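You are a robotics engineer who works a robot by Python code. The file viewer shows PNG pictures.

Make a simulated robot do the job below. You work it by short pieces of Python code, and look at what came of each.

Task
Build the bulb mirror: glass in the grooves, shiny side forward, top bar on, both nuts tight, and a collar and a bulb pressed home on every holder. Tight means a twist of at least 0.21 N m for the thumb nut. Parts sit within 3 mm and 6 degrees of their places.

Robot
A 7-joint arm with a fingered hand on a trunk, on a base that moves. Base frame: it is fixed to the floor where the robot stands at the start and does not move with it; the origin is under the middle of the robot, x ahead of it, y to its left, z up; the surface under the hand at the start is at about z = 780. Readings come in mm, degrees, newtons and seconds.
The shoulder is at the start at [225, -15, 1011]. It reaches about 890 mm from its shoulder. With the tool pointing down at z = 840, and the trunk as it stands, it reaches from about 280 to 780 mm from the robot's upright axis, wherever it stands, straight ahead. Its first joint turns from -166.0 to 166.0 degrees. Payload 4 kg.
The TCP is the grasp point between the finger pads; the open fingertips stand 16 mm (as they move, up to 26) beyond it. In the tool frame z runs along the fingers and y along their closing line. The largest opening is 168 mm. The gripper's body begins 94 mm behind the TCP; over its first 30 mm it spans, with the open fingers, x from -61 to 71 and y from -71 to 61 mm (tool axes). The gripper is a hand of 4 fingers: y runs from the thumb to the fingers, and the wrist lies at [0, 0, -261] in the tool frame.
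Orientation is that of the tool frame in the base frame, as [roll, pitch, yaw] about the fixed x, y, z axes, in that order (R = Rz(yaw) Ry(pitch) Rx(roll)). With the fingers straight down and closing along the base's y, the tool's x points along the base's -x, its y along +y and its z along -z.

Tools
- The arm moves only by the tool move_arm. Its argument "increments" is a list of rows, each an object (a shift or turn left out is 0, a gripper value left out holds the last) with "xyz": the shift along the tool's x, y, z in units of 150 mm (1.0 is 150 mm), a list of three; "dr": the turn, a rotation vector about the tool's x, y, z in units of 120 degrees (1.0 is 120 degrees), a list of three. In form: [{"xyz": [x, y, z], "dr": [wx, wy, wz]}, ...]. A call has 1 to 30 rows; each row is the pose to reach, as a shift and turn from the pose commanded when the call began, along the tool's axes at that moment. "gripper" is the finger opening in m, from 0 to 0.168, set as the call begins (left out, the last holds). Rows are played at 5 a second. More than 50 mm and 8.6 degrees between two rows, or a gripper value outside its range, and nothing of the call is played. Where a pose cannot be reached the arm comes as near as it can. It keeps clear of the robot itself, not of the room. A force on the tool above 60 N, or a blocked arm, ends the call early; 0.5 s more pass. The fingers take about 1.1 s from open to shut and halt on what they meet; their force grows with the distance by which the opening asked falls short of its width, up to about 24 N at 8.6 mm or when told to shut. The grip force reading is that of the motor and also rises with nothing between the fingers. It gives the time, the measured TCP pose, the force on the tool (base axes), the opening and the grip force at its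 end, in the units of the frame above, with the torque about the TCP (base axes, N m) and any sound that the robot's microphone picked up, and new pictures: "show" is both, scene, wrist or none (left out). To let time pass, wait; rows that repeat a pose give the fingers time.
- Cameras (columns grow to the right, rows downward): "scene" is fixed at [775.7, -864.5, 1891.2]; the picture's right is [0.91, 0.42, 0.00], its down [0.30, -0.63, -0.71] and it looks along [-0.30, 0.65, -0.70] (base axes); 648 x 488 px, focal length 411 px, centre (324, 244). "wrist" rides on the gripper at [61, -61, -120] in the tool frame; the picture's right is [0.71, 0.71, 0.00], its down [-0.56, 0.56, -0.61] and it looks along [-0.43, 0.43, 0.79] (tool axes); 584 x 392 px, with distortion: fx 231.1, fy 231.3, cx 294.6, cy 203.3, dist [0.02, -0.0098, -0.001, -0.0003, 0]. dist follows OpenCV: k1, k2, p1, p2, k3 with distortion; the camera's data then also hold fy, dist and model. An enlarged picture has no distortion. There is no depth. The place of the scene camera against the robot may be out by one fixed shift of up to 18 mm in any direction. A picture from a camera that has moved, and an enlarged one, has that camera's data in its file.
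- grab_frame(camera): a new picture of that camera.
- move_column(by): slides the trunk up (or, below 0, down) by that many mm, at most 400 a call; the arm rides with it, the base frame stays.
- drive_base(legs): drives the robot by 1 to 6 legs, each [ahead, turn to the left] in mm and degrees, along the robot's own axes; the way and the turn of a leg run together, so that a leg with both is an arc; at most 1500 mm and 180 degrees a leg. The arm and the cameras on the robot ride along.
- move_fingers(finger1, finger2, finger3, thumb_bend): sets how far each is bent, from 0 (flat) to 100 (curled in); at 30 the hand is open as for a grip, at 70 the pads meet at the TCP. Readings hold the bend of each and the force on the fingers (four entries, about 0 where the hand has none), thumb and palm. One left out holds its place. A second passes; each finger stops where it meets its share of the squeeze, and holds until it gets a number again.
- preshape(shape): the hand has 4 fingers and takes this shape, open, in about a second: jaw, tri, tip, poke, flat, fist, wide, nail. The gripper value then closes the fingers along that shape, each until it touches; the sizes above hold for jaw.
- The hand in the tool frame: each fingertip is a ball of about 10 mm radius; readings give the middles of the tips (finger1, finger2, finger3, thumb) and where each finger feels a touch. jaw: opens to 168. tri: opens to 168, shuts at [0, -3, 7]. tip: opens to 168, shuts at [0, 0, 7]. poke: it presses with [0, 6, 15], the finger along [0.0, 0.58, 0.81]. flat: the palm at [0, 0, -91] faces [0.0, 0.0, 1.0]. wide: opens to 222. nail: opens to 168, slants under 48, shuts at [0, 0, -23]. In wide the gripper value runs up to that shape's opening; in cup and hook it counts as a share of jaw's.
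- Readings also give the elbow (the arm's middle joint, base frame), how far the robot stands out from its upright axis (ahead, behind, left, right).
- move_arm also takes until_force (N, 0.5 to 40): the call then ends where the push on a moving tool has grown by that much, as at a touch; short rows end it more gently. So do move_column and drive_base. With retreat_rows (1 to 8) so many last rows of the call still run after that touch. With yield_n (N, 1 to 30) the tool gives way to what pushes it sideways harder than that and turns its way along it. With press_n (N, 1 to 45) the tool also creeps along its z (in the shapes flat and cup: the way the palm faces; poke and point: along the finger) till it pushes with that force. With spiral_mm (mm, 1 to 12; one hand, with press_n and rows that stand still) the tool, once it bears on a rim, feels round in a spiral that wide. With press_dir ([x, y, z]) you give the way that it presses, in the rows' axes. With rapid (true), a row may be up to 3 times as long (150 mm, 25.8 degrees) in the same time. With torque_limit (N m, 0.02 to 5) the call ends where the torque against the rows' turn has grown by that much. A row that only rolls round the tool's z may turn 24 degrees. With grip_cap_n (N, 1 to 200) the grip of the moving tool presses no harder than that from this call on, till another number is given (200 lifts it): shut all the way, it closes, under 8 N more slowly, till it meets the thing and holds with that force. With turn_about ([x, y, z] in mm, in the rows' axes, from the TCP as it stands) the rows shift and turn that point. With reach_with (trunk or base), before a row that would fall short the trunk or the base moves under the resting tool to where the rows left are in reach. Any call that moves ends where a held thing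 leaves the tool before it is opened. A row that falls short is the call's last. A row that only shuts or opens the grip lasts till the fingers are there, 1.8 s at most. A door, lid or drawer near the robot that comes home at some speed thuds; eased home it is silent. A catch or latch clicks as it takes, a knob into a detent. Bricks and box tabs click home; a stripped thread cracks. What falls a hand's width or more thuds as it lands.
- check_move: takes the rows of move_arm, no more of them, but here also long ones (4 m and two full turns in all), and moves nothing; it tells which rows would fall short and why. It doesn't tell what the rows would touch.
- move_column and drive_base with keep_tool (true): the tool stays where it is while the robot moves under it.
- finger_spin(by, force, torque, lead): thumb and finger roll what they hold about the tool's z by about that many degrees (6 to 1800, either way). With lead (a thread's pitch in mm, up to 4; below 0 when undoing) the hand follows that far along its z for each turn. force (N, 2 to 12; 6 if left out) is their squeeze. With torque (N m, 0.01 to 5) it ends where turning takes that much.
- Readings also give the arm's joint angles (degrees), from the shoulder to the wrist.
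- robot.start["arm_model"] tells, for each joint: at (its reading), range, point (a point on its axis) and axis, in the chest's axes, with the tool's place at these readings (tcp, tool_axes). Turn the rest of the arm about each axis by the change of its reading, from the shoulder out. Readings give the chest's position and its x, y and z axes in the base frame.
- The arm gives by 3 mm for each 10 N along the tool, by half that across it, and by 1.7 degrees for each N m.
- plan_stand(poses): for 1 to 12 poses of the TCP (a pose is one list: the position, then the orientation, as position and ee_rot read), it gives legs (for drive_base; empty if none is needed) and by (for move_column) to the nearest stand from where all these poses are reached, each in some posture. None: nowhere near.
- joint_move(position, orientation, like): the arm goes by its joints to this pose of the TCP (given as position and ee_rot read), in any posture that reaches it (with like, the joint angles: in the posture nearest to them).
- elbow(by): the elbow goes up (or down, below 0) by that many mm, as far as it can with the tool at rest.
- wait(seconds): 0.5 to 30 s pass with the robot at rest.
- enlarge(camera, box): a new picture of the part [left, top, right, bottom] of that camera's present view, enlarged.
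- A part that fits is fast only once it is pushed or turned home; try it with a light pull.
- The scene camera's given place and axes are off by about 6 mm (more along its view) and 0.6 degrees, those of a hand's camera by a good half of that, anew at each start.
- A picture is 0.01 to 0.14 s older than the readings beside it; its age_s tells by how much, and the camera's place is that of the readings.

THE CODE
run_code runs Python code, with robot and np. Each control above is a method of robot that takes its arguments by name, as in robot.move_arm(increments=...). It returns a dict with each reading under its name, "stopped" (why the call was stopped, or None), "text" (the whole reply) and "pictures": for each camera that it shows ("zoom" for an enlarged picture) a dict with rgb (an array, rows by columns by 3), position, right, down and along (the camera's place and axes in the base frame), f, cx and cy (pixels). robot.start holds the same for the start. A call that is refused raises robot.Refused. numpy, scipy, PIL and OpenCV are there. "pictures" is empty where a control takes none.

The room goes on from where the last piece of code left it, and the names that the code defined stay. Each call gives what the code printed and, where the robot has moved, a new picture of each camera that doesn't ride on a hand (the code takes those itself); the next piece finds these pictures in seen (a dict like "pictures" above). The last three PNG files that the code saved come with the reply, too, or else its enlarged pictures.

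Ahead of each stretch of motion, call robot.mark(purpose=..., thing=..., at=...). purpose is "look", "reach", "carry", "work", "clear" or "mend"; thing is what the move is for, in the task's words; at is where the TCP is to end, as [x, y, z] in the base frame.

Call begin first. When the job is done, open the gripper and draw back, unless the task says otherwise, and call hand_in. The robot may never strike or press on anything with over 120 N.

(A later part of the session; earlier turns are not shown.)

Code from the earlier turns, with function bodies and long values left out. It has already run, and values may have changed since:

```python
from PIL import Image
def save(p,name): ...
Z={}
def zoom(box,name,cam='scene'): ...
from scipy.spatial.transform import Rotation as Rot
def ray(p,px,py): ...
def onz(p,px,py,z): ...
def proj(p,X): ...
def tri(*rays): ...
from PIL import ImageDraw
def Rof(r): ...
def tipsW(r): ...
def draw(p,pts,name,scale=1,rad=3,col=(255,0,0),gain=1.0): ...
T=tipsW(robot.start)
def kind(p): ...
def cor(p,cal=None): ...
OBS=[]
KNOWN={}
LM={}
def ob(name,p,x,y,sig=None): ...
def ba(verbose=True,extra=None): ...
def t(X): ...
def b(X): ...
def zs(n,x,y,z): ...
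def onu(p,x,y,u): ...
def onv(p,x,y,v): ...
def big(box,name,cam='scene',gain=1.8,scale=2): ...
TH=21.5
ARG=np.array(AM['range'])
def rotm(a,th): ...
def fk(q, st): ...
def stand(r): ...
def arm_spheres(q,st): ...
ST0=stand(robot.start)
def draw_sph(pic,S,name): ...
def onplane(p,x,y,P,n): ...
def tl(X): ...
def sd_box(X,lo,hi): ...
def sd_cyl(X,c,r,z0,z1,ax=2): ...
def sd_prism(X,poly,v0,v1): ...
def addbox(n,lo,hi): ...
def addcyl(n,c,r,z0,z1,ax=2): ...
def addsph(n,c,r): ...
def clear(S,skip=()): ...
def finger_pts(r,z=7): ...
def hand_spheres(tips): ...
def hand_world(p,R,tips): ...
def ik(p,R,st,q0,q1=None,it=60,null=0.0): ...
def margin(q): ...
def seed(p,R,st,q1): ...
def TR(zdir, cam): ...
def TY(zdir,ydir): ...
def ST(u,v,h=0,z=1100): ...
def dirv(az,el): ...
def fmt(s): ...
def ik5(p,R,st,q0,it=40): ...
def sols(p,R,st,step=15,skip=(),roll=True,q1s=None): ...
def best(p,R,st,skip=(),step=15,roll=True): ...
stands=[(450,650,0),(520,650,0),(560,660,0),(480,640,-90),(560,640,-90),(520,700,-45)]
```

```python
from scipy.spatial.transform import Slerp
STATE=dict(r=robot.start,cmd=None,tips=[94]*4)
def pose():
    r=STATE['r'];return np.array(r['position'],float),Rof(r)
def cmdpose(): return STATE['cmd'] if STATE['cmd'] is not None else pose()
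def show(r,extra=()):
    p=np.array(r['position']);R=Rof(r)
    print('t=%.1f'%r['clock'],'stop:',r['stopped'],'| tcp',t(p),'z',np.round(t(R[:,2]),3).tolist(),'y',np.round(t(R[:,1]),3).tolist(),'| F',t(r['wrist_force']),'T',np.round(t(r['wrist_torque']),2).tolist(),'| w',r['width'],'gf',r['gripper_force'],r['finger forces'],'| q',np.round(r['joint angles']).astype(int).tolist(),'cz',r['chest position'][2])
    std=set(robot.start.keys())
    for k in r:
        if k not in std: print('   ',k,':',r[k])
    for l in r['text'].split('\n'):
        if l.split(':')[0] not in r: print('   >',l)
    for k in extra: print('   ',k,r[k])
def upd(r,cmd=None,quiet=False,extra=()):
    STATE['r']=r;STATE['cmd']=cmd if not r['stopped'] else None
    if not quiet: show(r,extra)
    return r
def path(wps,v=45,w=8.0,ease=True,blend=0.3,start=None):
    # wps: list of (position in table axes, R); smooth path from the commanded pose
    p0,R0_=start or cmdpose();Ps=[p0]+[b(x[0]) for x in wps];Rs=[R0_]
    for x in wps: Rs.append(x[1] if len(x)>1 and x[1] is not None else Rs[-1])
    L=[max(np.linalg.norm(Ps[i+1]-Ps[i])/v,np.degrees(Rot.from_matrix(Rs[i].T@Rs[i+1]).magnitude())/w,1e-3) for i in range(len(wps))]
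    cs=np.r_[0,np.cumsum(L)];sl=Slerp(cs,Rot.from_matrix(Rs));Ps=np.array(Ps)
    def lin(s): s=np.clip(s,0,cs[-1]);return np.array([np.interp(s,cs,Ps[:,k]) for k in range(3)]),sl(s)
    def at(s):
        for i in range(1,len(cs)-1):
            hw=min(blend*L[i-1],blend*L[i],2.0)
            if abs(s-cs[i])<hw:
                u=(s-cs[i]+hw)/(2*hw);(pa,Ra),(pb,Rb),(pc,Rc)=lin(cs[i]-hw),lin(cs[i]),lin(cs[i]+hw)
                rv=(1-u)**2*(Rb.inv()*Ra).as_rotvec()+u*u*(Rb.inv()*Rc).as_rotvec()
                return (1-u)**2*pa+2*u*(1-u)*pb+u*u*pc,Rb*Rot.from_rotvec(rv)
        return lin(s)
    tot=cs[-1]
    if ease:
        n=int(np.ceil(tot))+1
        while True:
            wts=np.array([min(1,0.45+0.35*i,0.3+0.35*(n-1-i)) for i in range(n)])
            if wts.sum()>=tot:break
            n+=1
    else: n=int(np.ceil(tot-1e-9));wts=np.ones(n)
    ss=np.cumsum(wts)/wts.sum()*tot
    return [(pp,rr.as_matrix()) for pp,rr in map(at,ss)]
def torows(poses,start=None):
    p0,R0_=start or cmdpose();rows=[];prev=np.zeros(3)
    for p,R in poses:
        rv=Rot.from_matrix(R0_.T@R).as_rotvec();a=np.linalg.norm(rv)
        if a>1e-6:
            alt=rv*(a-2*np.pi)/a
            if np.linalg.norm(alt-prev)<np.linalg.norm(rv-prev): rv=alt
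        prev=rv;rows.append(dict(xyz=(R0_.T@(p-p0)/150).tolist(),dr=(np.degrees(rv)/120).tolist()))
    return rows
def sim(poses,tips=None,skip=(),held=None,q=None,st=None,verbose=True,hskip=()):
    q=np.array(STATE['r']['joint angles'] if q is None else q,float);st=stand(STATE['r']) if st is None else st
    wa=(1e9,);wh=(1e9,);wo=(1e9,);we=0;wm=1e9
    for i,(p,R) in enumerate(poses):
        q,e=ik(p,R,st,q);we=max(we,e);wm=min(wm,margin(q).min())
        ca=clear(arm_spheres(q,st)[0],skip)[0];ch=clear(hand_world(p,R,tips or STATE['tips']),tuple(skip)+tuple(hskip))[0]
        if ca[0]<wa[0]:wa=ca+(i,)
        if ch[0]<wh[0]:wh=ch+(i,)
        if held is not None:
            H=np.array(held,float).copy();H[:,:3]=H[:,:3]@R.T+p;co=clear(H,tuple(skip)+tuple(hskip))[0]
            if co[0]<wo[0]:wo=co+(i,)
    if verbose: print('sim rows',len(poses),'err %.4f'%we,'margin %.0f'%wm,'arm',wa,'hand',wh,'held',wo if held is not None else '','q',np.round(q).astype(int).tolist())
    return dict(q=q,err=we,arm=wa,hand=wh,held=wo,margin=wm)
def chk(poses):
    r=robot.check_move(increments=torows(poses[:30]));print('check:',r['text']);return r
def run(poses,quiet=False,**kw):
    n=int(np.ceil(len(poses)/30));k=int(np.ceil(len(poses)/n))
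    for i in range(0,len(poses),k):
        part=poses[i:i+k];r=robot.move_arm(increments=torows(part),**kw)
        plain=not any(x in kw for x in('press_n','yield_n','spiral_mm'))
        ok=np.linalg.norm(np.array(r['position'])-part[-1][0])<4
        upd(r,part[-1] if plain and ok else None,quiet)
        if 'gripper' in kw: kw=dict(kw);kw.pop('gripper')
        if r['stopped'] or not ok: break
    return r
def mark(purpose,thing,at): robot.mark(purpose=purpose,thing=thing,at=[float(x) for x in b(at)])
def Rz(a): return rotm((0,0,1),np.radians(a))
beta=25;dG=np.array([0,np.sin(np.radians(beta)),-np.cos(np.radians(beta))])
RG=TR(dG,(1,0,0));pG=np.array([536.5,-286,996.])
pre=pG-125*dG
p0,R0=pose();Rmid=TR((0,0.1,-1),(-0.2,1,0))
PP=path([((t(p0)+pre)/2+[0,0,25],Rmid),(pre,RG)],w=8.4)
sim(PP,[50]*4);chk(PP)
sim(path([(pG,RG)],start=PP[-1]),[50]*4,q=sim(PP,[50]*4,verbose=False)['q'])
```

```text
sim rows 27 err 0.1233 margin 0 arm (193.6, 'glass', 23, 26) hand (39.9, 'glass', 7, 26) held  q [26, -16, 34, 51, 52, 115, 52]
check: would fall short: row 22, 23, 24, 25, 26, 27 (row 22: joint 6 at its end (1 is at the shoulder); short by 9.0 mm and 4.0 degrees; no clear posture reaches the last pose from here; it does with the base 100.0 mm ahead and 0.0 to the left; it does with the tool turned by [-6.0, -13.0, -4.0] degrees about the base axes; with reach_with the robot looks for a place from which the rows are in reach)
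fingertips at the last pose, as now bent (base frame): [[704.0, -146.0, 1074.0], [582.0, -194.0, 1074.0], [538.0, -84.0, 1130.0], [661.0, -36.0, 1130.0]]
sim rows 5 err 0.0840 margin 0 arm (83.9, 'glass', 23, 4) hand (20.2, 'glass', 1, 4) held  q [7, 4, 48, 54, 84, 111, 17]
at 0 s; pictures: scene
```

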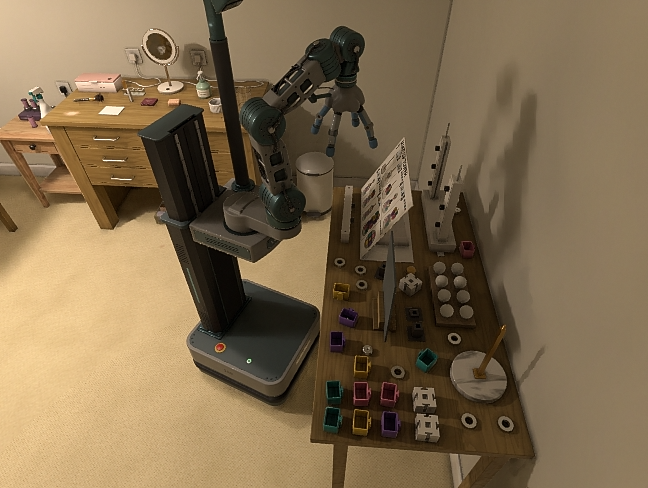

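```python
def drive_pred(st,legs):
    x,y,h=st[:3];out=[]
    for d,a in legs:
        n=max(2,int(abs(d)/25+abs(a)/5))
        for i in range(n):
            hm=np.radians(h+a/n/2);x+=d/n*np.cos(hm);y+=d/n*np.sin(hm);h+=a/n;out.append(np.array([x,y,h,st[3]]))
    return out
def tst(st): p_=t([st[0],st[1],0]);return np.array([p_[0],p_[1],st[2]-TH,st[3]])
for legs in ([[100,0]],[[150,0]],[[180,0]],[[150,-20]],[[220,-25]]):
    st=drive_pred(ST0,legs)[-1];st[3]=1095;print(legs,tst(st))
    for nm,p_ in (('pre',pG-90*dG),('grasp',pG),('lift',pG+[0,0,80])): print('   ',nm,fmt(best(b(p_),RG,st)))
big([215,215,323,296],'chest',gain=2.0)
```

```text
[[100, 0]] [  93.3  -36.8  -21.5 1095. ]
    pre [-30, 64, 36, 56, 37, 114, 43] m1 (145.8, 'bar')
    grasp [0, 38, 19, 102, -55, 75, 127] m29 (83.9, 'glass')
    lift [-45, 78, 39, 51, 36, 115, 45] m0 (139.5, 'bar')
[[150, 0]] [ 139.8  -55.1  -21.5 1095. ]
    pre [-30, 67, 26, 71, 44, 109, 32] m6 (132.6, 'card')
    grasp [-15, 62, 15, 107, -47, 78, 111] m37 (83.9, 'glass')
    lift [-45, 81, 29, 68, 43, 110, 34] m5 (129.0, 'bar')
[[180, 0]] [ 167.8  -66.1  -21.5 1095. ]
    pre [-30, 69, 22, 79, 46, 107, 27] m8 (108.8, 'card')
    grasp [-30, 83, 18, 102, -47, 81, 106] m34 (83.9, 'glass')
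    lift [-45, 83, 24, 76, 46, 107, 28] m8 (118.6, 'card')
[[150, -20]] [ 127.5  -78.1  -41.5 1095. ]
    pre [-60, 72, 28, 69, 48, 110, 33] m5 (154.0, 'bar')
    grasp [-45, 68, 16, 106, -50, 77, 117] m34 (83.9, 'glass')
    lift [-75, 85, 31, 65, 48, 111, 35] m4 (144.0, 'bar')
[[220, -25]] [ 181.2 -122.2  -46.5 1095. ]
    pre [-90, 100, 29, 68, 43, 110, 35] m5 (144.6, 'bar')
    grasp [-75, 99, 16, 106, -47, 79, 109] m36 (83.9, 'glass')
    lift [-105, 110, 31, 64, 47, 111, 36] m4 (143.9, 'bar')
at 0 s; pictures: chest.png
```

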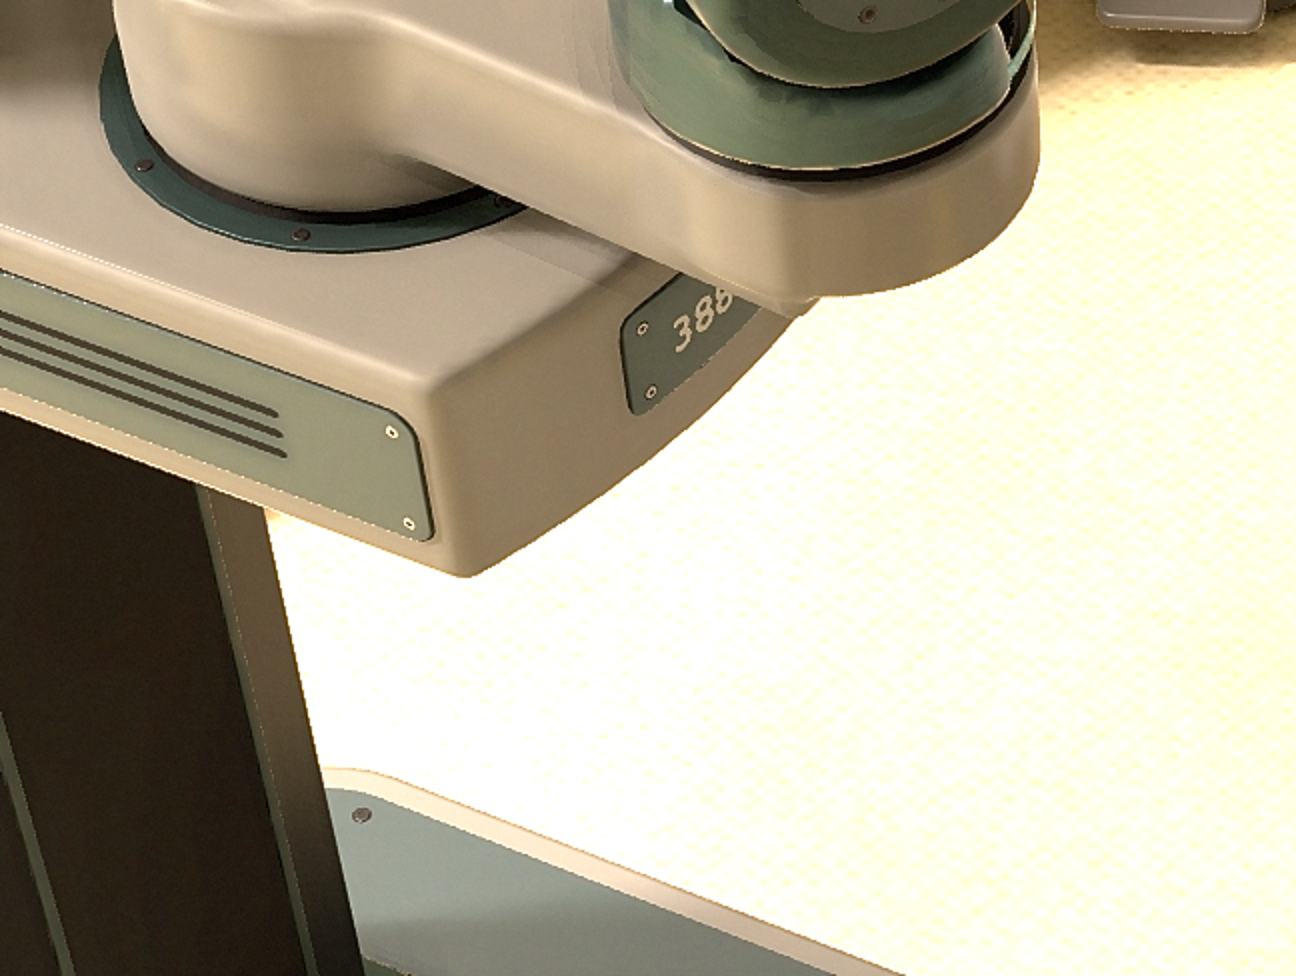

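```python
def sols2(p,R,st,q1s,branch=-1,skip=(),roll=True):
    out=[];w=p-261*R[:,2]
    for q1 in q1s:
        s0=seed(p,R,st,q1);sh=fk(s0,st)[2][2]
        if np.linalg.norm(w-sh)>556: continue
        for j5,j6 in (((-40,50),(40,50)) if branch<0 else ((40,108),(-40,108))):
            s0[4]=j5;s0[5]=j6;q,e=ik5(p,R,st,s0,30)
            if e<1e-3 and (not roll or abs(q[6])<172) and (q[5]-90)*branch>0:
                S,_,_=arm_spheres(q,st);out.append((q,(margin(q) if roll else margin(q)[:6]).min(),clear(S,skip)[0]));break
    return out
def best2(*a,**k):
    s=sols2(*a,**k);return max(s,key=lambda x:min(x[1]*3,x[2][0])) if s else None
for beta in (15,20):
    dG=np.array([0,np.sin(np.radians(beta)),-np.cos(np.radians(beta))]);RG=TR(dG,(1,0,0));pG=np.array([536.5,-286,1048-(66 if beta==15 else 60)])
    for legs in ([[0,0]],[[80,0]],[[150,0]],[[200,-25]]):
        st=drive_pred(ST0,legs)[-1];st[3]=1095;print(beta,legs,tst(st))
        for dz in (0,40,60,80): print('   ',dz,fmt(best2(b(pG+[0,0,dz]),RG,st,np.arange(-90,91,10))))
print('chest bottom',onplane(Z['chest'],468,577,np.array([0,-113,0.]),np.array([0,1.,0])),onplane(Z['chest'],428,385,np.array([0,-113,0.]),np.array([0,1.,0])))
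```

```text
15 [[0, 0]] [   0.3   -0.1  -21.5 1095. ]
    0 [-10, 39, 33, 78, -46, 77, 129] m38 (81.3, 'glass')
    40 -
    60 -
    80 -
15 [[80, 0]] [  74.7  -29.4  -21.5 1095. ]
    0 [-40, 80, 31, 80, -40, 79, 112] m36 (81.3, 'glass')
    40 [10, 16, 9, 105, -40, 74, 125] m41 (121.3, 'glass')
    60 [10, 17, 10, 100, -50, 77, 135] m34 (141.3, 'glass')
    80 [20, 4, 12, 93, -67, 79, 154] m17 (157.5, 'y1')
15 [[150, 0]] [ 139.8  -55.1  -21.5 1095. ]
    0 [-60, 105, 31, 81, -37, 80, 104] m30 (81.3, 'glass')
    40 [-20, 63, 4, 110, -32, 78, 101] m37 (121.3, 'glass')
    60 [-10, 52, 0, 112, -41, 80, 112] m35 (113.8, 'glass')
    80 [20, 9, -5, 113, -55, 78, 138] m29 (127.7, 'y1')
15 [[200, -25]] [ 164.8 -111.1  -46.5 1095. ]
    0 [-90, 105, 17, 101, -26, 73, 98] m30 (81.3, 'glass')
    40 [-80, 97, 10, 103, -35, 78, 105] m37 (121.3, 'glass')
    60 [-70, 89, 4, 107, -42, 81, 111] m34 (123.8, 'glass')
    80 [-50, 68, -7, 115, -54, 82, 123] m30 (88.7, 'glass')
20 [[0, 0]] [   0.3   -0.1  -21.5 1095. ]
    0 [20, 2, 37, 73, -68, 74, 157] m15 (82.3, 'glass')
    40 -
    60 -
    80 -
20 [[80, 0]] [  74.7  -29.4  -21.5 1095. ]
    0 [-20, 60, 26, 91, -48, 77, 120] m36 (82.3, 'glass')
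    40 [20, 6, 15, 98, -59, 74, 144] m25 (122.3, 'glass')
    60 [20, 8, 18, 90, -76, 77, 160] m8 (142.3, 'glass')
    80 -
20 [[150, 0]] [ 139.8  -55.1  -21.5 1095. ]
    0 [-40, 88, 23, 93, -41, 80, 105] m35 (82.3, 'glass')
    40 [-10, 55, 6, 109, -49, 80, 116] m35 (112.7, 'glass')
    60 [30, -3, 1, 112, -60, 75, 144] m24 (132.8, 'y1')
    80 [40, -18, 6, 103, -74, 75, 162] m10 (142.4, 'y1')
20 [[200, -25]] [ 164.8 -111.1  -46.5 1095. ]
    0 [-80, 99, 17, 103, -36, 76, 104] m36 (82.3, 'glass')
    40 [-60, 81, 4, 112, -47, 80, 113] m35 (102.2, 'glass')
    60 [-40, 58, -6, 119, -58, 80, 127] m26 (83.7, 'glass')
    80 [0, -5, -10, 120, -68, 74, 159] m13 (132.0, 'y1')
chest bottom [ 153.6 -113.   857.3] [ 151.4 -113.   932. ]
at 0 s; pictures: none, as the robot has not moved
```

```python
beta=15;dG=np.array([0,np.sin(np.radians(beta)),-np.cos(np.radians(beta))]);RG=TR(dG,(1,0,0));pG=np.array([536.5,-286,984.])
st=drive_pred(ST0,[[150,0]])[-1];q0=np.array(robot.start['joint angles']);pa,Ra=fk(q0,st)[:2]
RV=TR((0,0,-1),(1,0,0));pre=np.array([536.5,-292,1085.])
PP=path([((t(pa)+pre)/2+[0,0,35],TR((0,0,-1),(-0.2,1,0))),(pre,RV)],w=8.4,start=(pa,Ra))
s1=sim(PP,[50]*4,q=q0,st=st)
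P2=path([(pG+[0,-4,45],TR((0,0.12,-1),(1,0,0))),(pG,RG)],start=PP[-1],v=20);s2=sim(P2,[50]*4,q=s1['q'],st=st)
P3=path([(pG+[0,0,65],RG)],start=P2[-1],v=20);s3=sim(P3,[18]*4,q=s2['q'],st=st,skip=['glass'])
# insertion
RI=TR((0,-dG[1],dG[2]),(-1,0,0))
for s_ in [(520,650,0),(560,660,0),(590,660,0),(560,640,-90),(540,700,-30)]:
    stL=ST(*s_,1100);pH=b([758,184,1342-64])
    for q,m,c_ in sols(pH,RI,stL):
        if m>7:
            print(s_,np.round(q),end=' ');sim(path([((758,184,1010),RI)],start=(pH,RI),v=15),[18]*4,q=q,st=stL)
```

```text
sim rows 27 err 0.0002 margin 2 arm (116.5, 'glass', 3, 0) hand (32.6, 'glass', 7, 26) held  q [16, -8, -19, 117, 0, 82, 106]
sim rows 7 err 0.0002 margin 21 arm (83.3, 'glass', 23, 6) hand (20.0, 'glass', 1, 6) held  q [22, 1, -4, 126, -27, 66, 115]
sim rows 6 err 0.0001 margin 21 arm (123.3, 'y1', 2, 4) hand (143.4, 'rack2', 7, 0) held  q [20, 8, -6, 115, -50, 77, 134]
(520, 650, 0) [  30.   55.   13.   45.   -4.  107. -126.] sim rows 20 err 0.0001 margin 3 arm (54.4, 'studL', 18, 19) hand (37.7, 'postL', 1, 19) held  q [-42, 131, 70, 5, -38, 90, -96]
(520, 650, 0) [  45.   35.    4.   56.  -10.  105. -116.] sim rows 20 err 0.0002 margin 6 arm (64.7, 'studL', 14, 19) hand (37.7, 'postL', 1, 19) held  q [-32, 126, 68, 8, -64, 89, -74]
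(520, 650, 0) [  60.   14.    1.   60.  -16.  105. -104.] sim rows 20 err 0.0002 margin 0 arm (61.0, 'studL', 14, 19) hand (37.7, 'postL', 1, 19) held  q [-23, 119, 67, 9, -84, 88, -57]
(520, 650, 0) [ 75.  -9.   2.  59. -21. 107. -91.] sim rows 20 err 0.0002 margin 0 arm (55.0, 'card', 3, 0) hand (37.7, 'postL', 1, 19) held  q [-23, 119, 67, 9, -84, 88, -57]
(560, 660, 0) [  45.   42.    5.   55.   -3.  104. -129.] sim rows 20 err 0.0002 margin 12 arm (50.4, 'wall', 4, 19) hand (37.7, 'postL', 1, 19) held  q [18, 75, 10, 105, -1, 50, -137]
(560, 660, 0) [  60.   21.    0.   61.  -10.  104. -117.] sim rows 20 err 0.0002 margin 3 arm (42.6, 'wall', 4, 8) hand (37.7, 'postL', 1, 19) held  q [-35, 132, 68, 9, -49, 88, -92]
(560, 660, 0) [  75.   -1.   -1.   62.  -17.  105. -103.] sim rows 20 err 0.0002 margin 0 arm (42.8, 'wall', 4, 11) hand (37.7, 'postL', 1, 19) held  q [-19, 121, 66, 9, -84, 87, -62]
(560, 660, 0) [ 90. -24.   3.  57. -21. 107. -91.] sim rows 20 err 0.0001 margin 0 arm (59.0, 'card', 3, 0) hand (37.7, 'postL', 1, 19) held  q [162, -103, 66, 10, -84, 98, -22]
(590, 660, 0) [  45.   46.    5.   55.    2.  104. -138.] sim rows 20 err 0.0001 margin 12 arm (53.2, 'wall', 4, 3) hand (37.7, 'postL', 1, 19) held  q [63, 18, -9, 127, 3, 47, -129]
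(590, 660, 0) [  60.   26.   -1.   63.   -5.  103. -127.] sim rows 20 err 0.0002 margin 13 arm (37.8, 'wall', 4, 19) hand (37.7, 'postL', 1, 19) held  q [32, 64, 3, 114, -2, 48, -139]
(590, 660, 0) [  75.    4.   -3.   65.  -12.  104. -112.] sim rows 20 err 0.0002 margin 0 arm (13.0, 'wall', 4, 9) hand (37.7, 'postL', 1, 19) held  q [-35, 135, 67, 10, -50, 87, -94]
(590, 660, 0) [ 90. -19.  -0.  62. -19. 105. -99.] sim rows 20 err 0.0001 margin 0 arm (13.4, 'wall', 4, 11) hand (37.7, 'postL', 1, 19) held  q [-19, 124, 66, 10, -84, 86, -66]
(590, 660, 0) [105. -41.   6.  53. -21. 108. -89.] sim rows 20 err 0.0338 margin 0 arm (64.6, 'card', 2, 0) hand (37.7, 'postL', 1, 19) held  q [164, -101, 64, 13, -84, 97, -25]
(560, 640, -90) [ -75.   69.    4.   56.   -6.  104. -123.] sim rows 20 err 0.0177 margin 0 arm (64.3, 'studL', 14, 19) hand (37.7, 'postL', 1, 19) held  q [-137, 135, 66, 9, -84, 91, -49]
(560, 640, -90) [ -60.   51.   -4.   66.  -10.  103. -116.] sim rows 20 err 0.0177 margin 0 arm (64.3, 'studL', 14, 19) hand (37.7, 'postL', 1, 19) held  q [-137, 135, 66, 9, -84, 91, -49]
(560, 640, -90) [ -45.   29.  -10.   71.  -16.  104. -104.] sim rows 20 err 0.0177 margin 0 arm (45.0, 'card', 3, 0) hand (37.7, 'postL', 1, 19) held  q [-137, 135, 66, 9, -84, 91, -49]
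(560, 640, -90) [-30.   6. -11.  72. -23. 106. -89.] sim rows 20 err 0.0177 margin 0 arm (12.4, 'card', 3, 0) hand (37.7, 'postL', 1, 19) held  q [-137, 135, 66, 9, -84, 91, -49]
(540, 700, -30) [  15.   38.    9.   50.   -7.  106. -121.] sim rows 20 err 0.0001 margin 5 arm (57.4, 'studL', 18, 19) hand (37.7, 'postL', 1, 19) held  q [-63, 126, 69, 7, -44, 89, -94]
(540, 700, -30) [  30.   17.    5.   56.  -13.  105. -109.] sim rows 20 err 0.0002 margin 0 arm (59.8, 'studL', 14, 19) hand (37.7, 'postL', 1, 19) held  q [-46, 114, 66, 9, -84, 88, -59]
(540, 700, -30) [ 45.  -6.   5.  55. -19. 107. -97.] sim rows 20 err 0.0002 margin 0 arm (59.8, 'studL', 14, 19) hand (37.7, 'postL', 1, 19) held  q [-46, 114, 66, 9, -84, 88, -59]
at 0 s; pictures: none, as the robot has not moved
```

```python
mark('reach','glass',pG)
r=upd(robot.drive_base(legs=[[150,0]]))
print(tst(stand(r)))
pa,Ra=pose()
PP=path([((t(pa)+pre)/2+[0,0,35],TR((0,0,-1),(-0.2,1,0))),(pre,RV)],w=8.4)
s1=sim(PP,[50]*4);c=chk(PP)
if s1['hand'][0]>20 and 'fall short' not in c['text'].replace('no row would fall short',''):
    r=run(PP,gripper=0.08);STATE['tips']=[50]*4;print(r['fingertips'],r['bend'])
    W1=robot.grab_frame(camera='wrist')['pictures']['wrist'];Z['W1']=W1;draw(W1,[],'W1',scale=2,gain=1.2)
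```

```text
t=1.6 stop: None | tcp [ 519.7  -30.8 1236.7] z [-0.0, -0.0, -1.0] y [0.371, 0.928, -0.0] | F [1.  0.  0.2] T [0.01, 0.02, -0.01] | w 168.0 gf 0.1 [0.1, 0.1, 0.0, 0.0, 0.1, 0.0] | q [5, -61, -15, 82, 0, 113, -34] cz 1091.0
[ 137.   -54.9  -21.7 1091. ]
sim rows 26 err 0.0002 margin 3 arm (120.0, 'glass', 3, 0) hand (32.6, 'glass', 7, 25) held  q [15, -9, -18, 117, 0, 82, 107]
check: every row is in reach
fingertips at the last pose, as now bent (base frame): [[691.0, -111.0, 1078.0], [568.0, -160.0, 1078.0], [520.0, -37.0, 1078.0], [642.0, 11.0, 1078.0]]
t=7.1 stop: None | tcp [ 535.4 -290.7 1084.4] z [-0.001, 0.004, -1.0] y [-0.71, -0.705, -0.002] | F [ 1.2 -1.1 -0.6] T [-0.01, 0.02, 0.0] | w 80.2 gf 0.1 [0.1, 0.0, 0.0, 0.0, 0.0, 0.1] | q [15, -8, -18, 117, -1, 82, 107] cz 1090.7
    joints allow a turn about the tool's z of : [80.0, -290.0]
[[49.1, 0.6, 6.9], [-0.4, 50.1, 7.1], [-49.2, 0.4, 7.1], [-0.2, -50.4, 6.3]] [51.0, 51.0, 51.0, 51.0]
at 7 s; pictures: scene, W1.png
```

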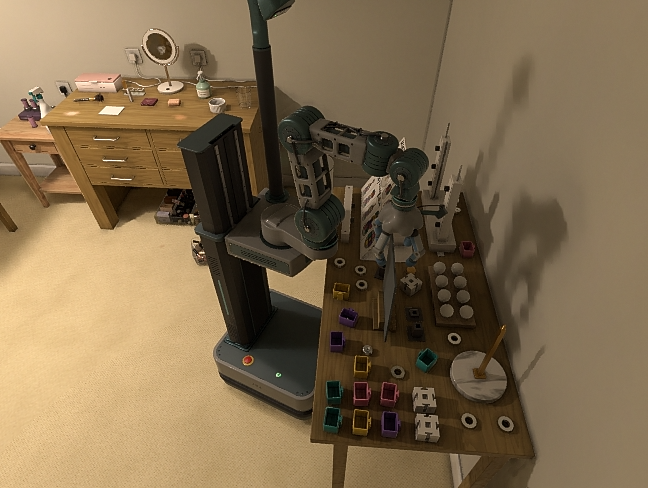

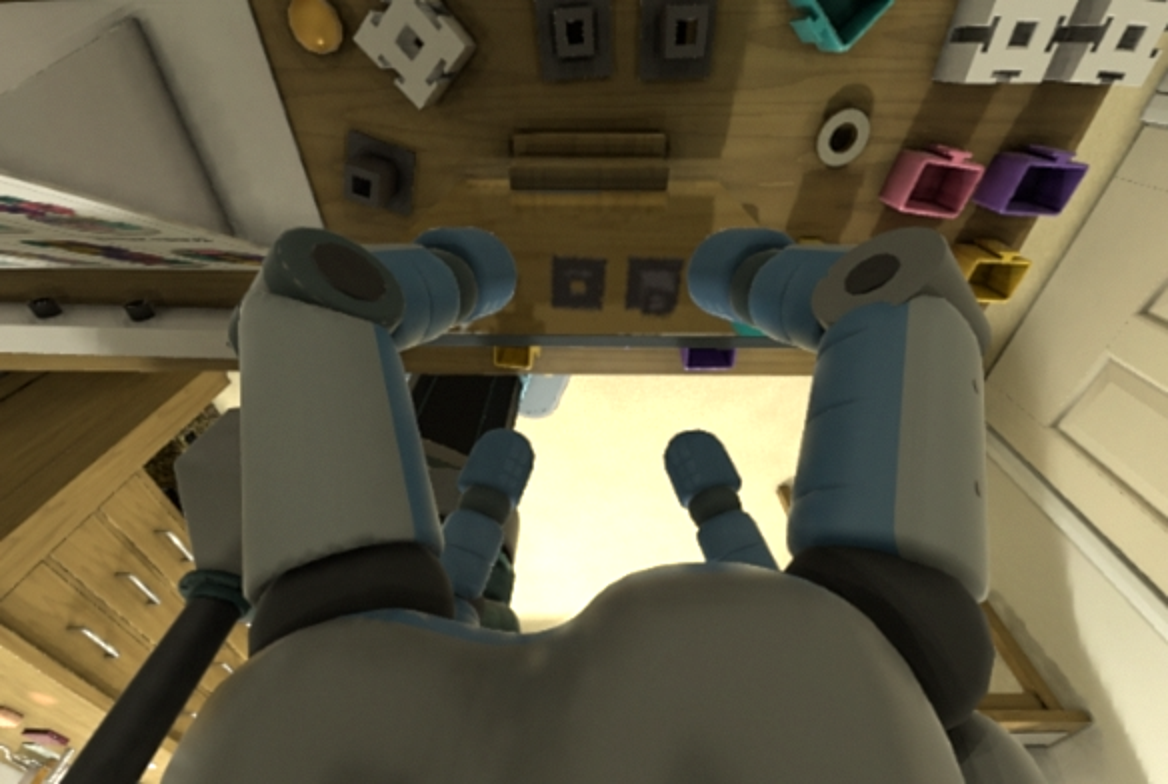

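```python
big([140,0,450,208],'W1a','wrist',gain=1.5); big([362,190,446,290],'s1',gain=1.8); big([0,100,240,260],'W1b','wrist',gain=1.6)
```

```text
at 7 s; pictures: W1a.png, s1.png, W1b.png
```

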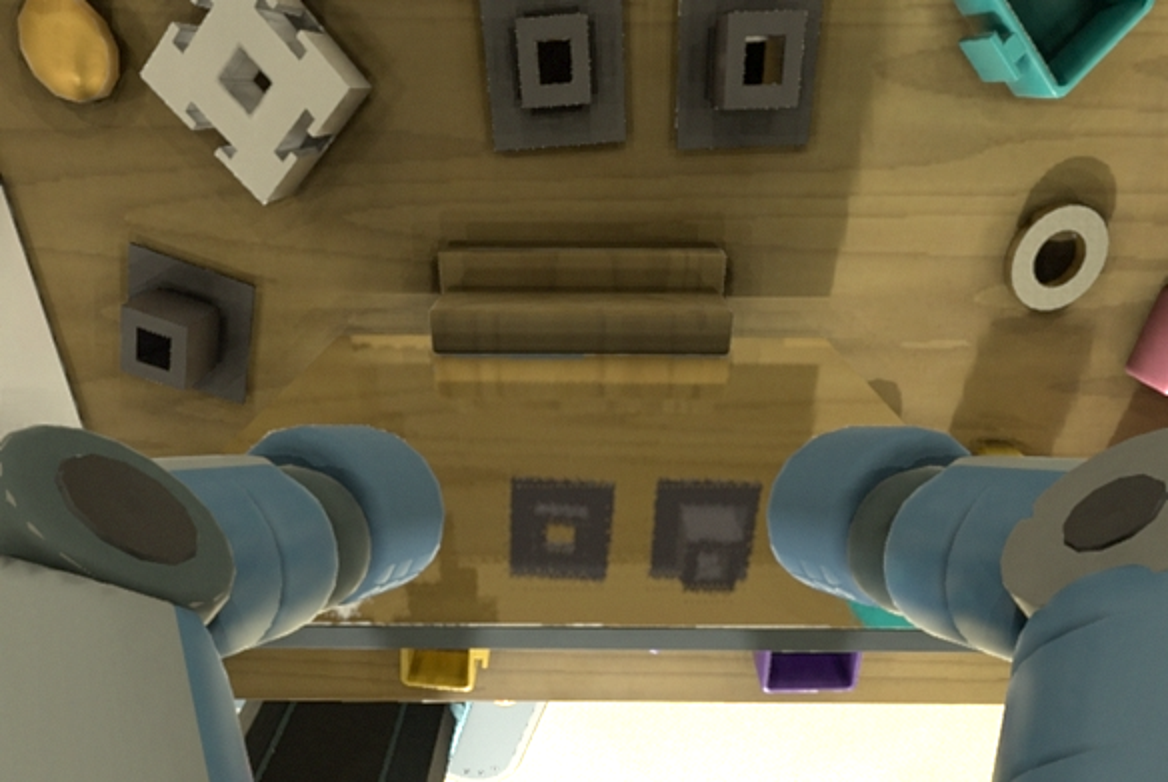

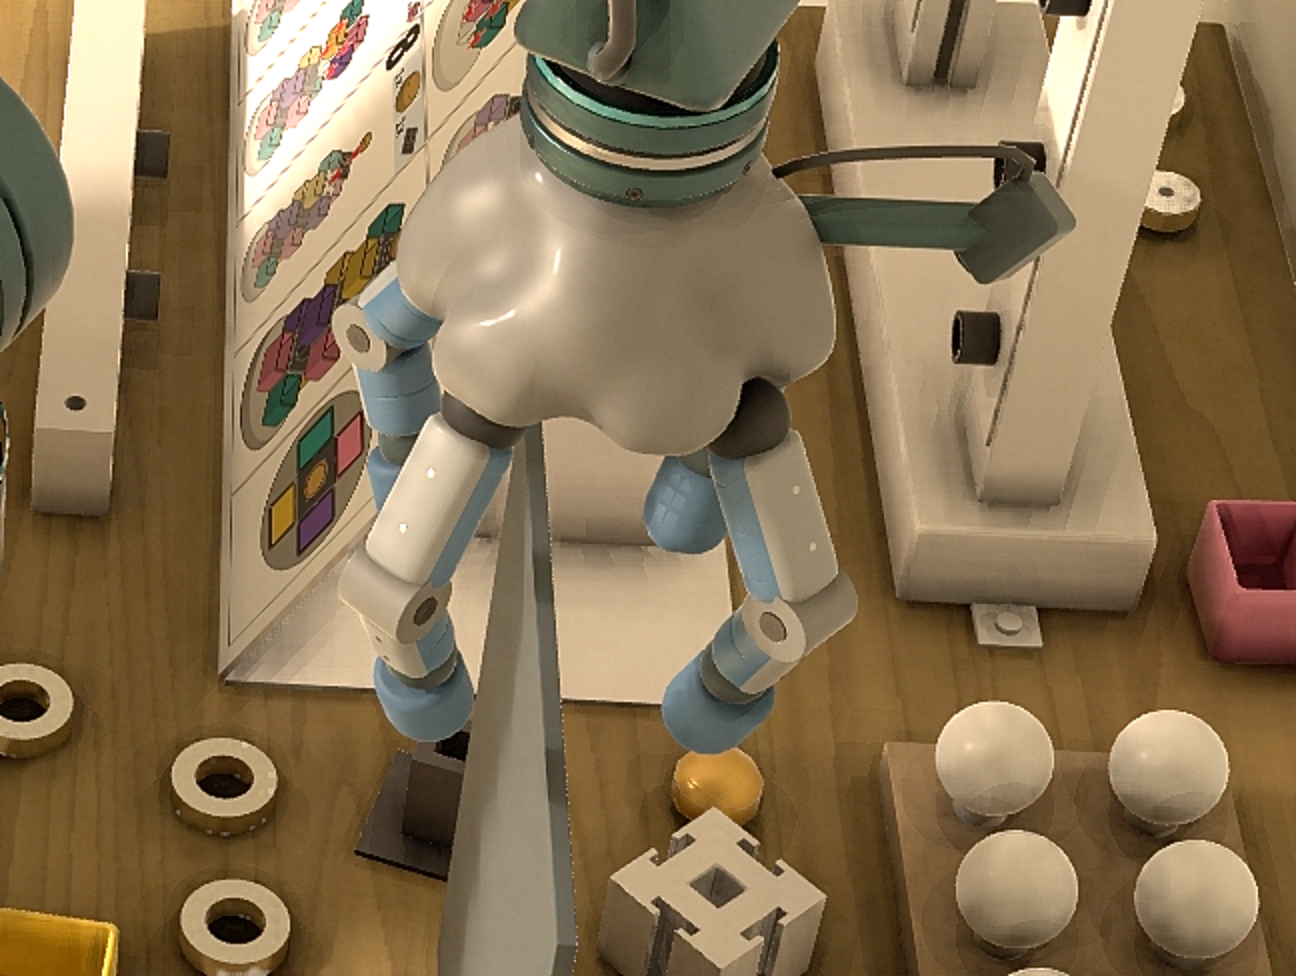

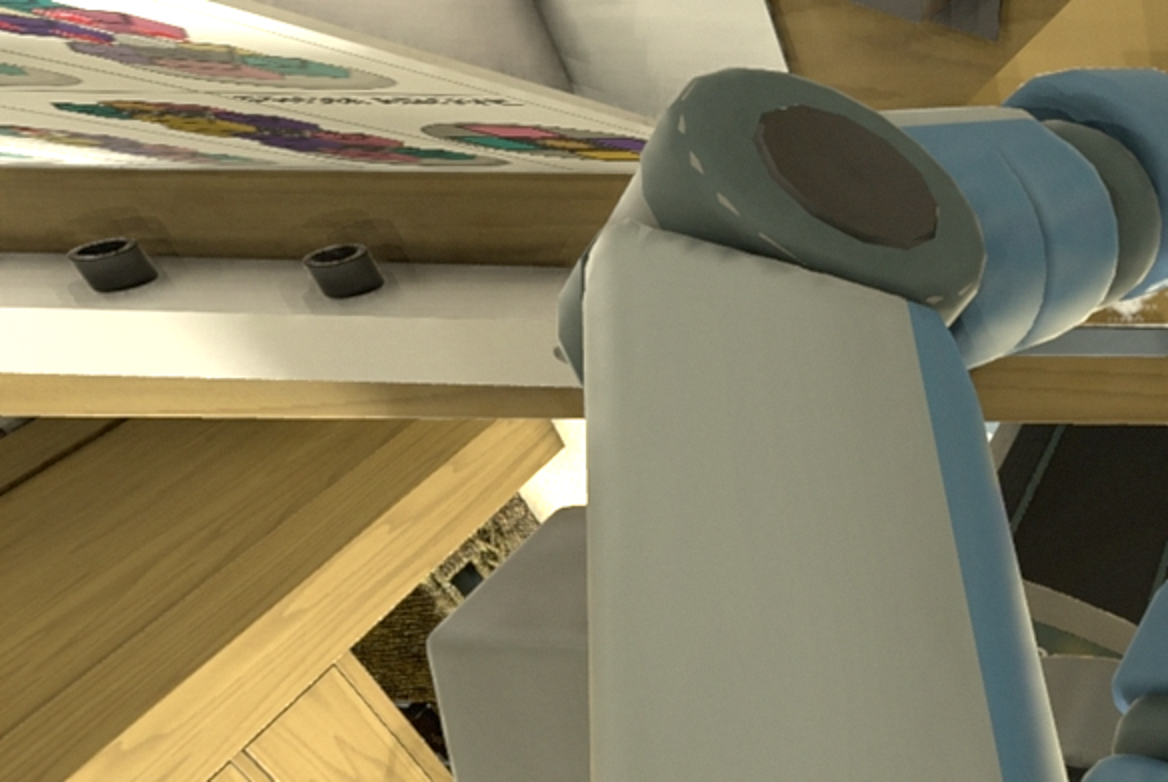

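```python
ob('c4',Z['W1a'],1059,257);ob('c4',Z['a8'],105,304)
for n,(w,s) in dict(sp1h=((554,61),(772,710)),sp2h=((764,59),(803,822)),hub3h=((245,81),(742,455)),sp1a=((495,152),(696,671)),sp1b=((627,143),(713,781)),sp2a=((677,151),(709,823)),sp2b=((808,146),(724,942)),hub3a=((264,204),(655,455)),hub3b=((141,74),(744,388)),hub3c=((370,88),(751,520))).items():
    ob(n,Z['W1a'],*w,0.3);ob(n,Z['b2'],*s,0.25)
ob('sp3h',Z['W1a'],153,349);ob('sp3h',Z['w1'],126,231)
ob('ball',Z['W1a'],69,42)
T1=tipsW(STATE['r'])
for i,s,w in [(0,(717,709),(367.5,136)),(1,(424,697),(350,231)),(3,(686,508),(235,136)),(2,None,(250,230.5))]:
    KNOWN['t1_%d'%i]=T1[i]
    if s: ob('t1_%d'%i,Z['s1'],*s,0.6)
    ob('t1_%d'%i,W1,*w,2)
for n in ba(): print(n,t(LM[n]))
gz=1048
print('glass top edge',[zs('W1a',x,y,gz) for x,y in [(320,626),(900,629),(320,647),(900,651)]])
g0=zs('b2',527,950,788);print(g0,zs('b2',542,951,788),zs('b2',513,510,788));gt=onv(Z['b2'],613,502,g0[1]);print(gt,onv(Z['b2'],629,502,g0[1]),zs('b2',584,46,gt[2]),zs('b2',599,46,gt[2]))
print('rack top',zs('W1a',432,353,827),zs('W1a',730,353,827),'glass bottom corners',onu(Z['W1a'],349,335,539),onu(Z['W1a'],828,338,539))
r=STATE['r'];P0,R0=pose()
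for nm,q,ax,off in [('k1',(774,627),1,-10),('k2',(424,610),0,10),('k3',(359,338),1,10)]:
    print(nm,[tl(onplane(Z['s1'],*q,P0+R0[:,ax]*o,R0[:,ax])) for o in (-12,12)])
```

```text
cal [-3.15, 1.63, 36.56, -0.38, -0.46, -0.03] [-4.22, -0.84, 3.57, 0.4, -0.21, -0.13] rms 0.9
 bad t0_0 w [445.  80.] [-0.9 -2.5]
 bad ball s [536. 267.] [0.3 2.6]
 bad sp3h w [126. 231.] [0.7 5.3]
 bad t1_1 s [424. 697.] [ 2.7 -0.5]
c1 [383.6 -69.5 792.1]
c2 [ 457.3 -101.1  790.8]
c3 [ 462.  -166.4  790.3]
cardTR [ 607.7  -46.2 1039.5]
barR [399.8  52.8 825.5]
barL [405.7 316.5 826.8]
ball [634.1 -95.4 785.2]
cardBR [456.5 -47.4 786.4]
hR3 [ 720.9   51.4 1038.9]
hR2 [720.8  51.2 959.4]
nut1 [ 481.5 -415.5  792.2]
c4 [ 564.9 -479.2  788.1]
hL2 [719.4 291.8 961.6]
sp1h [ 628.  -274.2  792.4]
sp2h [ 627.8 -345.9  822.3]
hub3h [ 622.3 -168.6  819.8]
sp1a [ 600.6 -250.3  783.4]
sp1b [ 603.4 -301.8  782.7]
sp2a [ 600.7 -321.4  782.9]
sp2b [ 602.2 -372.6  781.4]
hub3a [ 586.3 -165.6  814.5]
hub3b [ 624.4 -134.5  822.7]
hub3c [ 620.3 -214.3  834.4]
sp3h [ 536.3 -110.2  816.9]
glass top edge [array([ 536.3, -234.8, 1048. ]), array([ 535.8, -348.8, 1048. ]), array([ 531.6, -233.9, 1048. ]), array([ 530.9, -349.8, 1048. ])]
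[ 529.3 -384.9  788. ] [ 534.8 -385.   788. ] [ 531.1 -176.5  788. ]
[ 531.  -384.9 1047.1] [ 535.9 -384.9 1047.5] [ 532.1 -174.4 1047.1] [ 537.5 -174.1 1047.1]
rack top [ 537.2 -225.   827. ] [ 537.1 -342.9  827. ] glass bottom corners [ 539.  -187.1  803.3] [ 539.  -384.7  810.2]
k1 [array([ 56.9, -12. , -21.1]), array([ 71.4,  12. , -49.1])]
k2 [array([-12. ,  46.7, -13.8]), array([ 12. ,  77.5, -53.7])]
k3 [array([-93.5, -12. , -20.3]), array([-73.5,  12. , -48.4])]
at 7 s; pictures: none, as the robot has not moved
```

```python
def drop(*ns):
    OBS[:]=[o for o in OBS if o[0] not in ns]
    for n in ns: LM.pop(n,None)
drop('hub3c','sp3h','ball','hub3a','hub3b')
names=ba()
for n in names: print(n,t(LM[n]))
def circ(pic,S,name,gain=1.0):
    pc=cor(pic);im=Image.fromarray(np.clip(np.asarray(pic['rgb'])*gain,0,255).astype(np.uint8));d=ImageDraw.Draw(im)
    for s in S:
        c=np.array(s[:3]);n=c-pc['position'];D=np.linalg.norm(n);n/=D;e1=np.cross(n,[0.3,0.2,1]);e1/=np.linalg.norm(e1);e2=np.cross(n,e1)
        a=np.linspace(0,2*np.pi,40)[:,None];q=proj(pc,c+s[3]*(np.cos(a)*e1+np.sin(a)*e2));d.line([tuple(x) for x in q],fill=(255,0,0))
    im.save(name+'.png')
circ(Z['s1'],[np.r_[x,10] for x in T1],'o1');circ(Z['W1a'],[np.r_[x,10] for x in T1],'o2');circ(Z['h1'],[np.r_[x,10] for x in T],'o3')
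```

```text
cal [-2.99, 3.47, 36.52, -0.3, -0.48, -0.04] [-4.25, -0.91, 3.33, 0.39, -0.28, -0.0] rms 0.74
 bad t0_0 w [445.  80.] [-1.  -2.5]
 bad hub3h s [742. 455.] [2.7 0.6]
 bad t1_1 s [424. 697.] [ 2.8 -0.7]
c1 [383.3 -69.6 792.6]
c2 [ 456.8 -101.3  791.5]
c3 [ 461.4 -166.6  790.8]
cardTR [ 607.2  -46.8 1040. ]
barR [399.6  52.5 826.4]
barL [405.8 314.9 829.2]
cardBR [456.1 -47.6 787.1]
hR3 [ 720.2   50.3 1039.8]
hR2 [720.   50.1 960.5]
nut1 [ 480.4 -415.7  792.5]
c4 [ 564.3 -479.4  788.3]
hL2 [718.4 289.7 963.6]
sp1h [ 628.1 -274.3  792.9]
sp2h [ 627.8 -346.   822.7]
hub3h [ 622.7 -168.9  820.5]
sp1a [ 600.8 -250.3  783.8]
sp1b [ 603.4 -301.9  783.1]
sp2a [ 600.7 -321.4  783.3]
sp2b [ 602.1 -372.6  781.8]
at 7 s; pictures: o1.png, o2.png, o3.png
```

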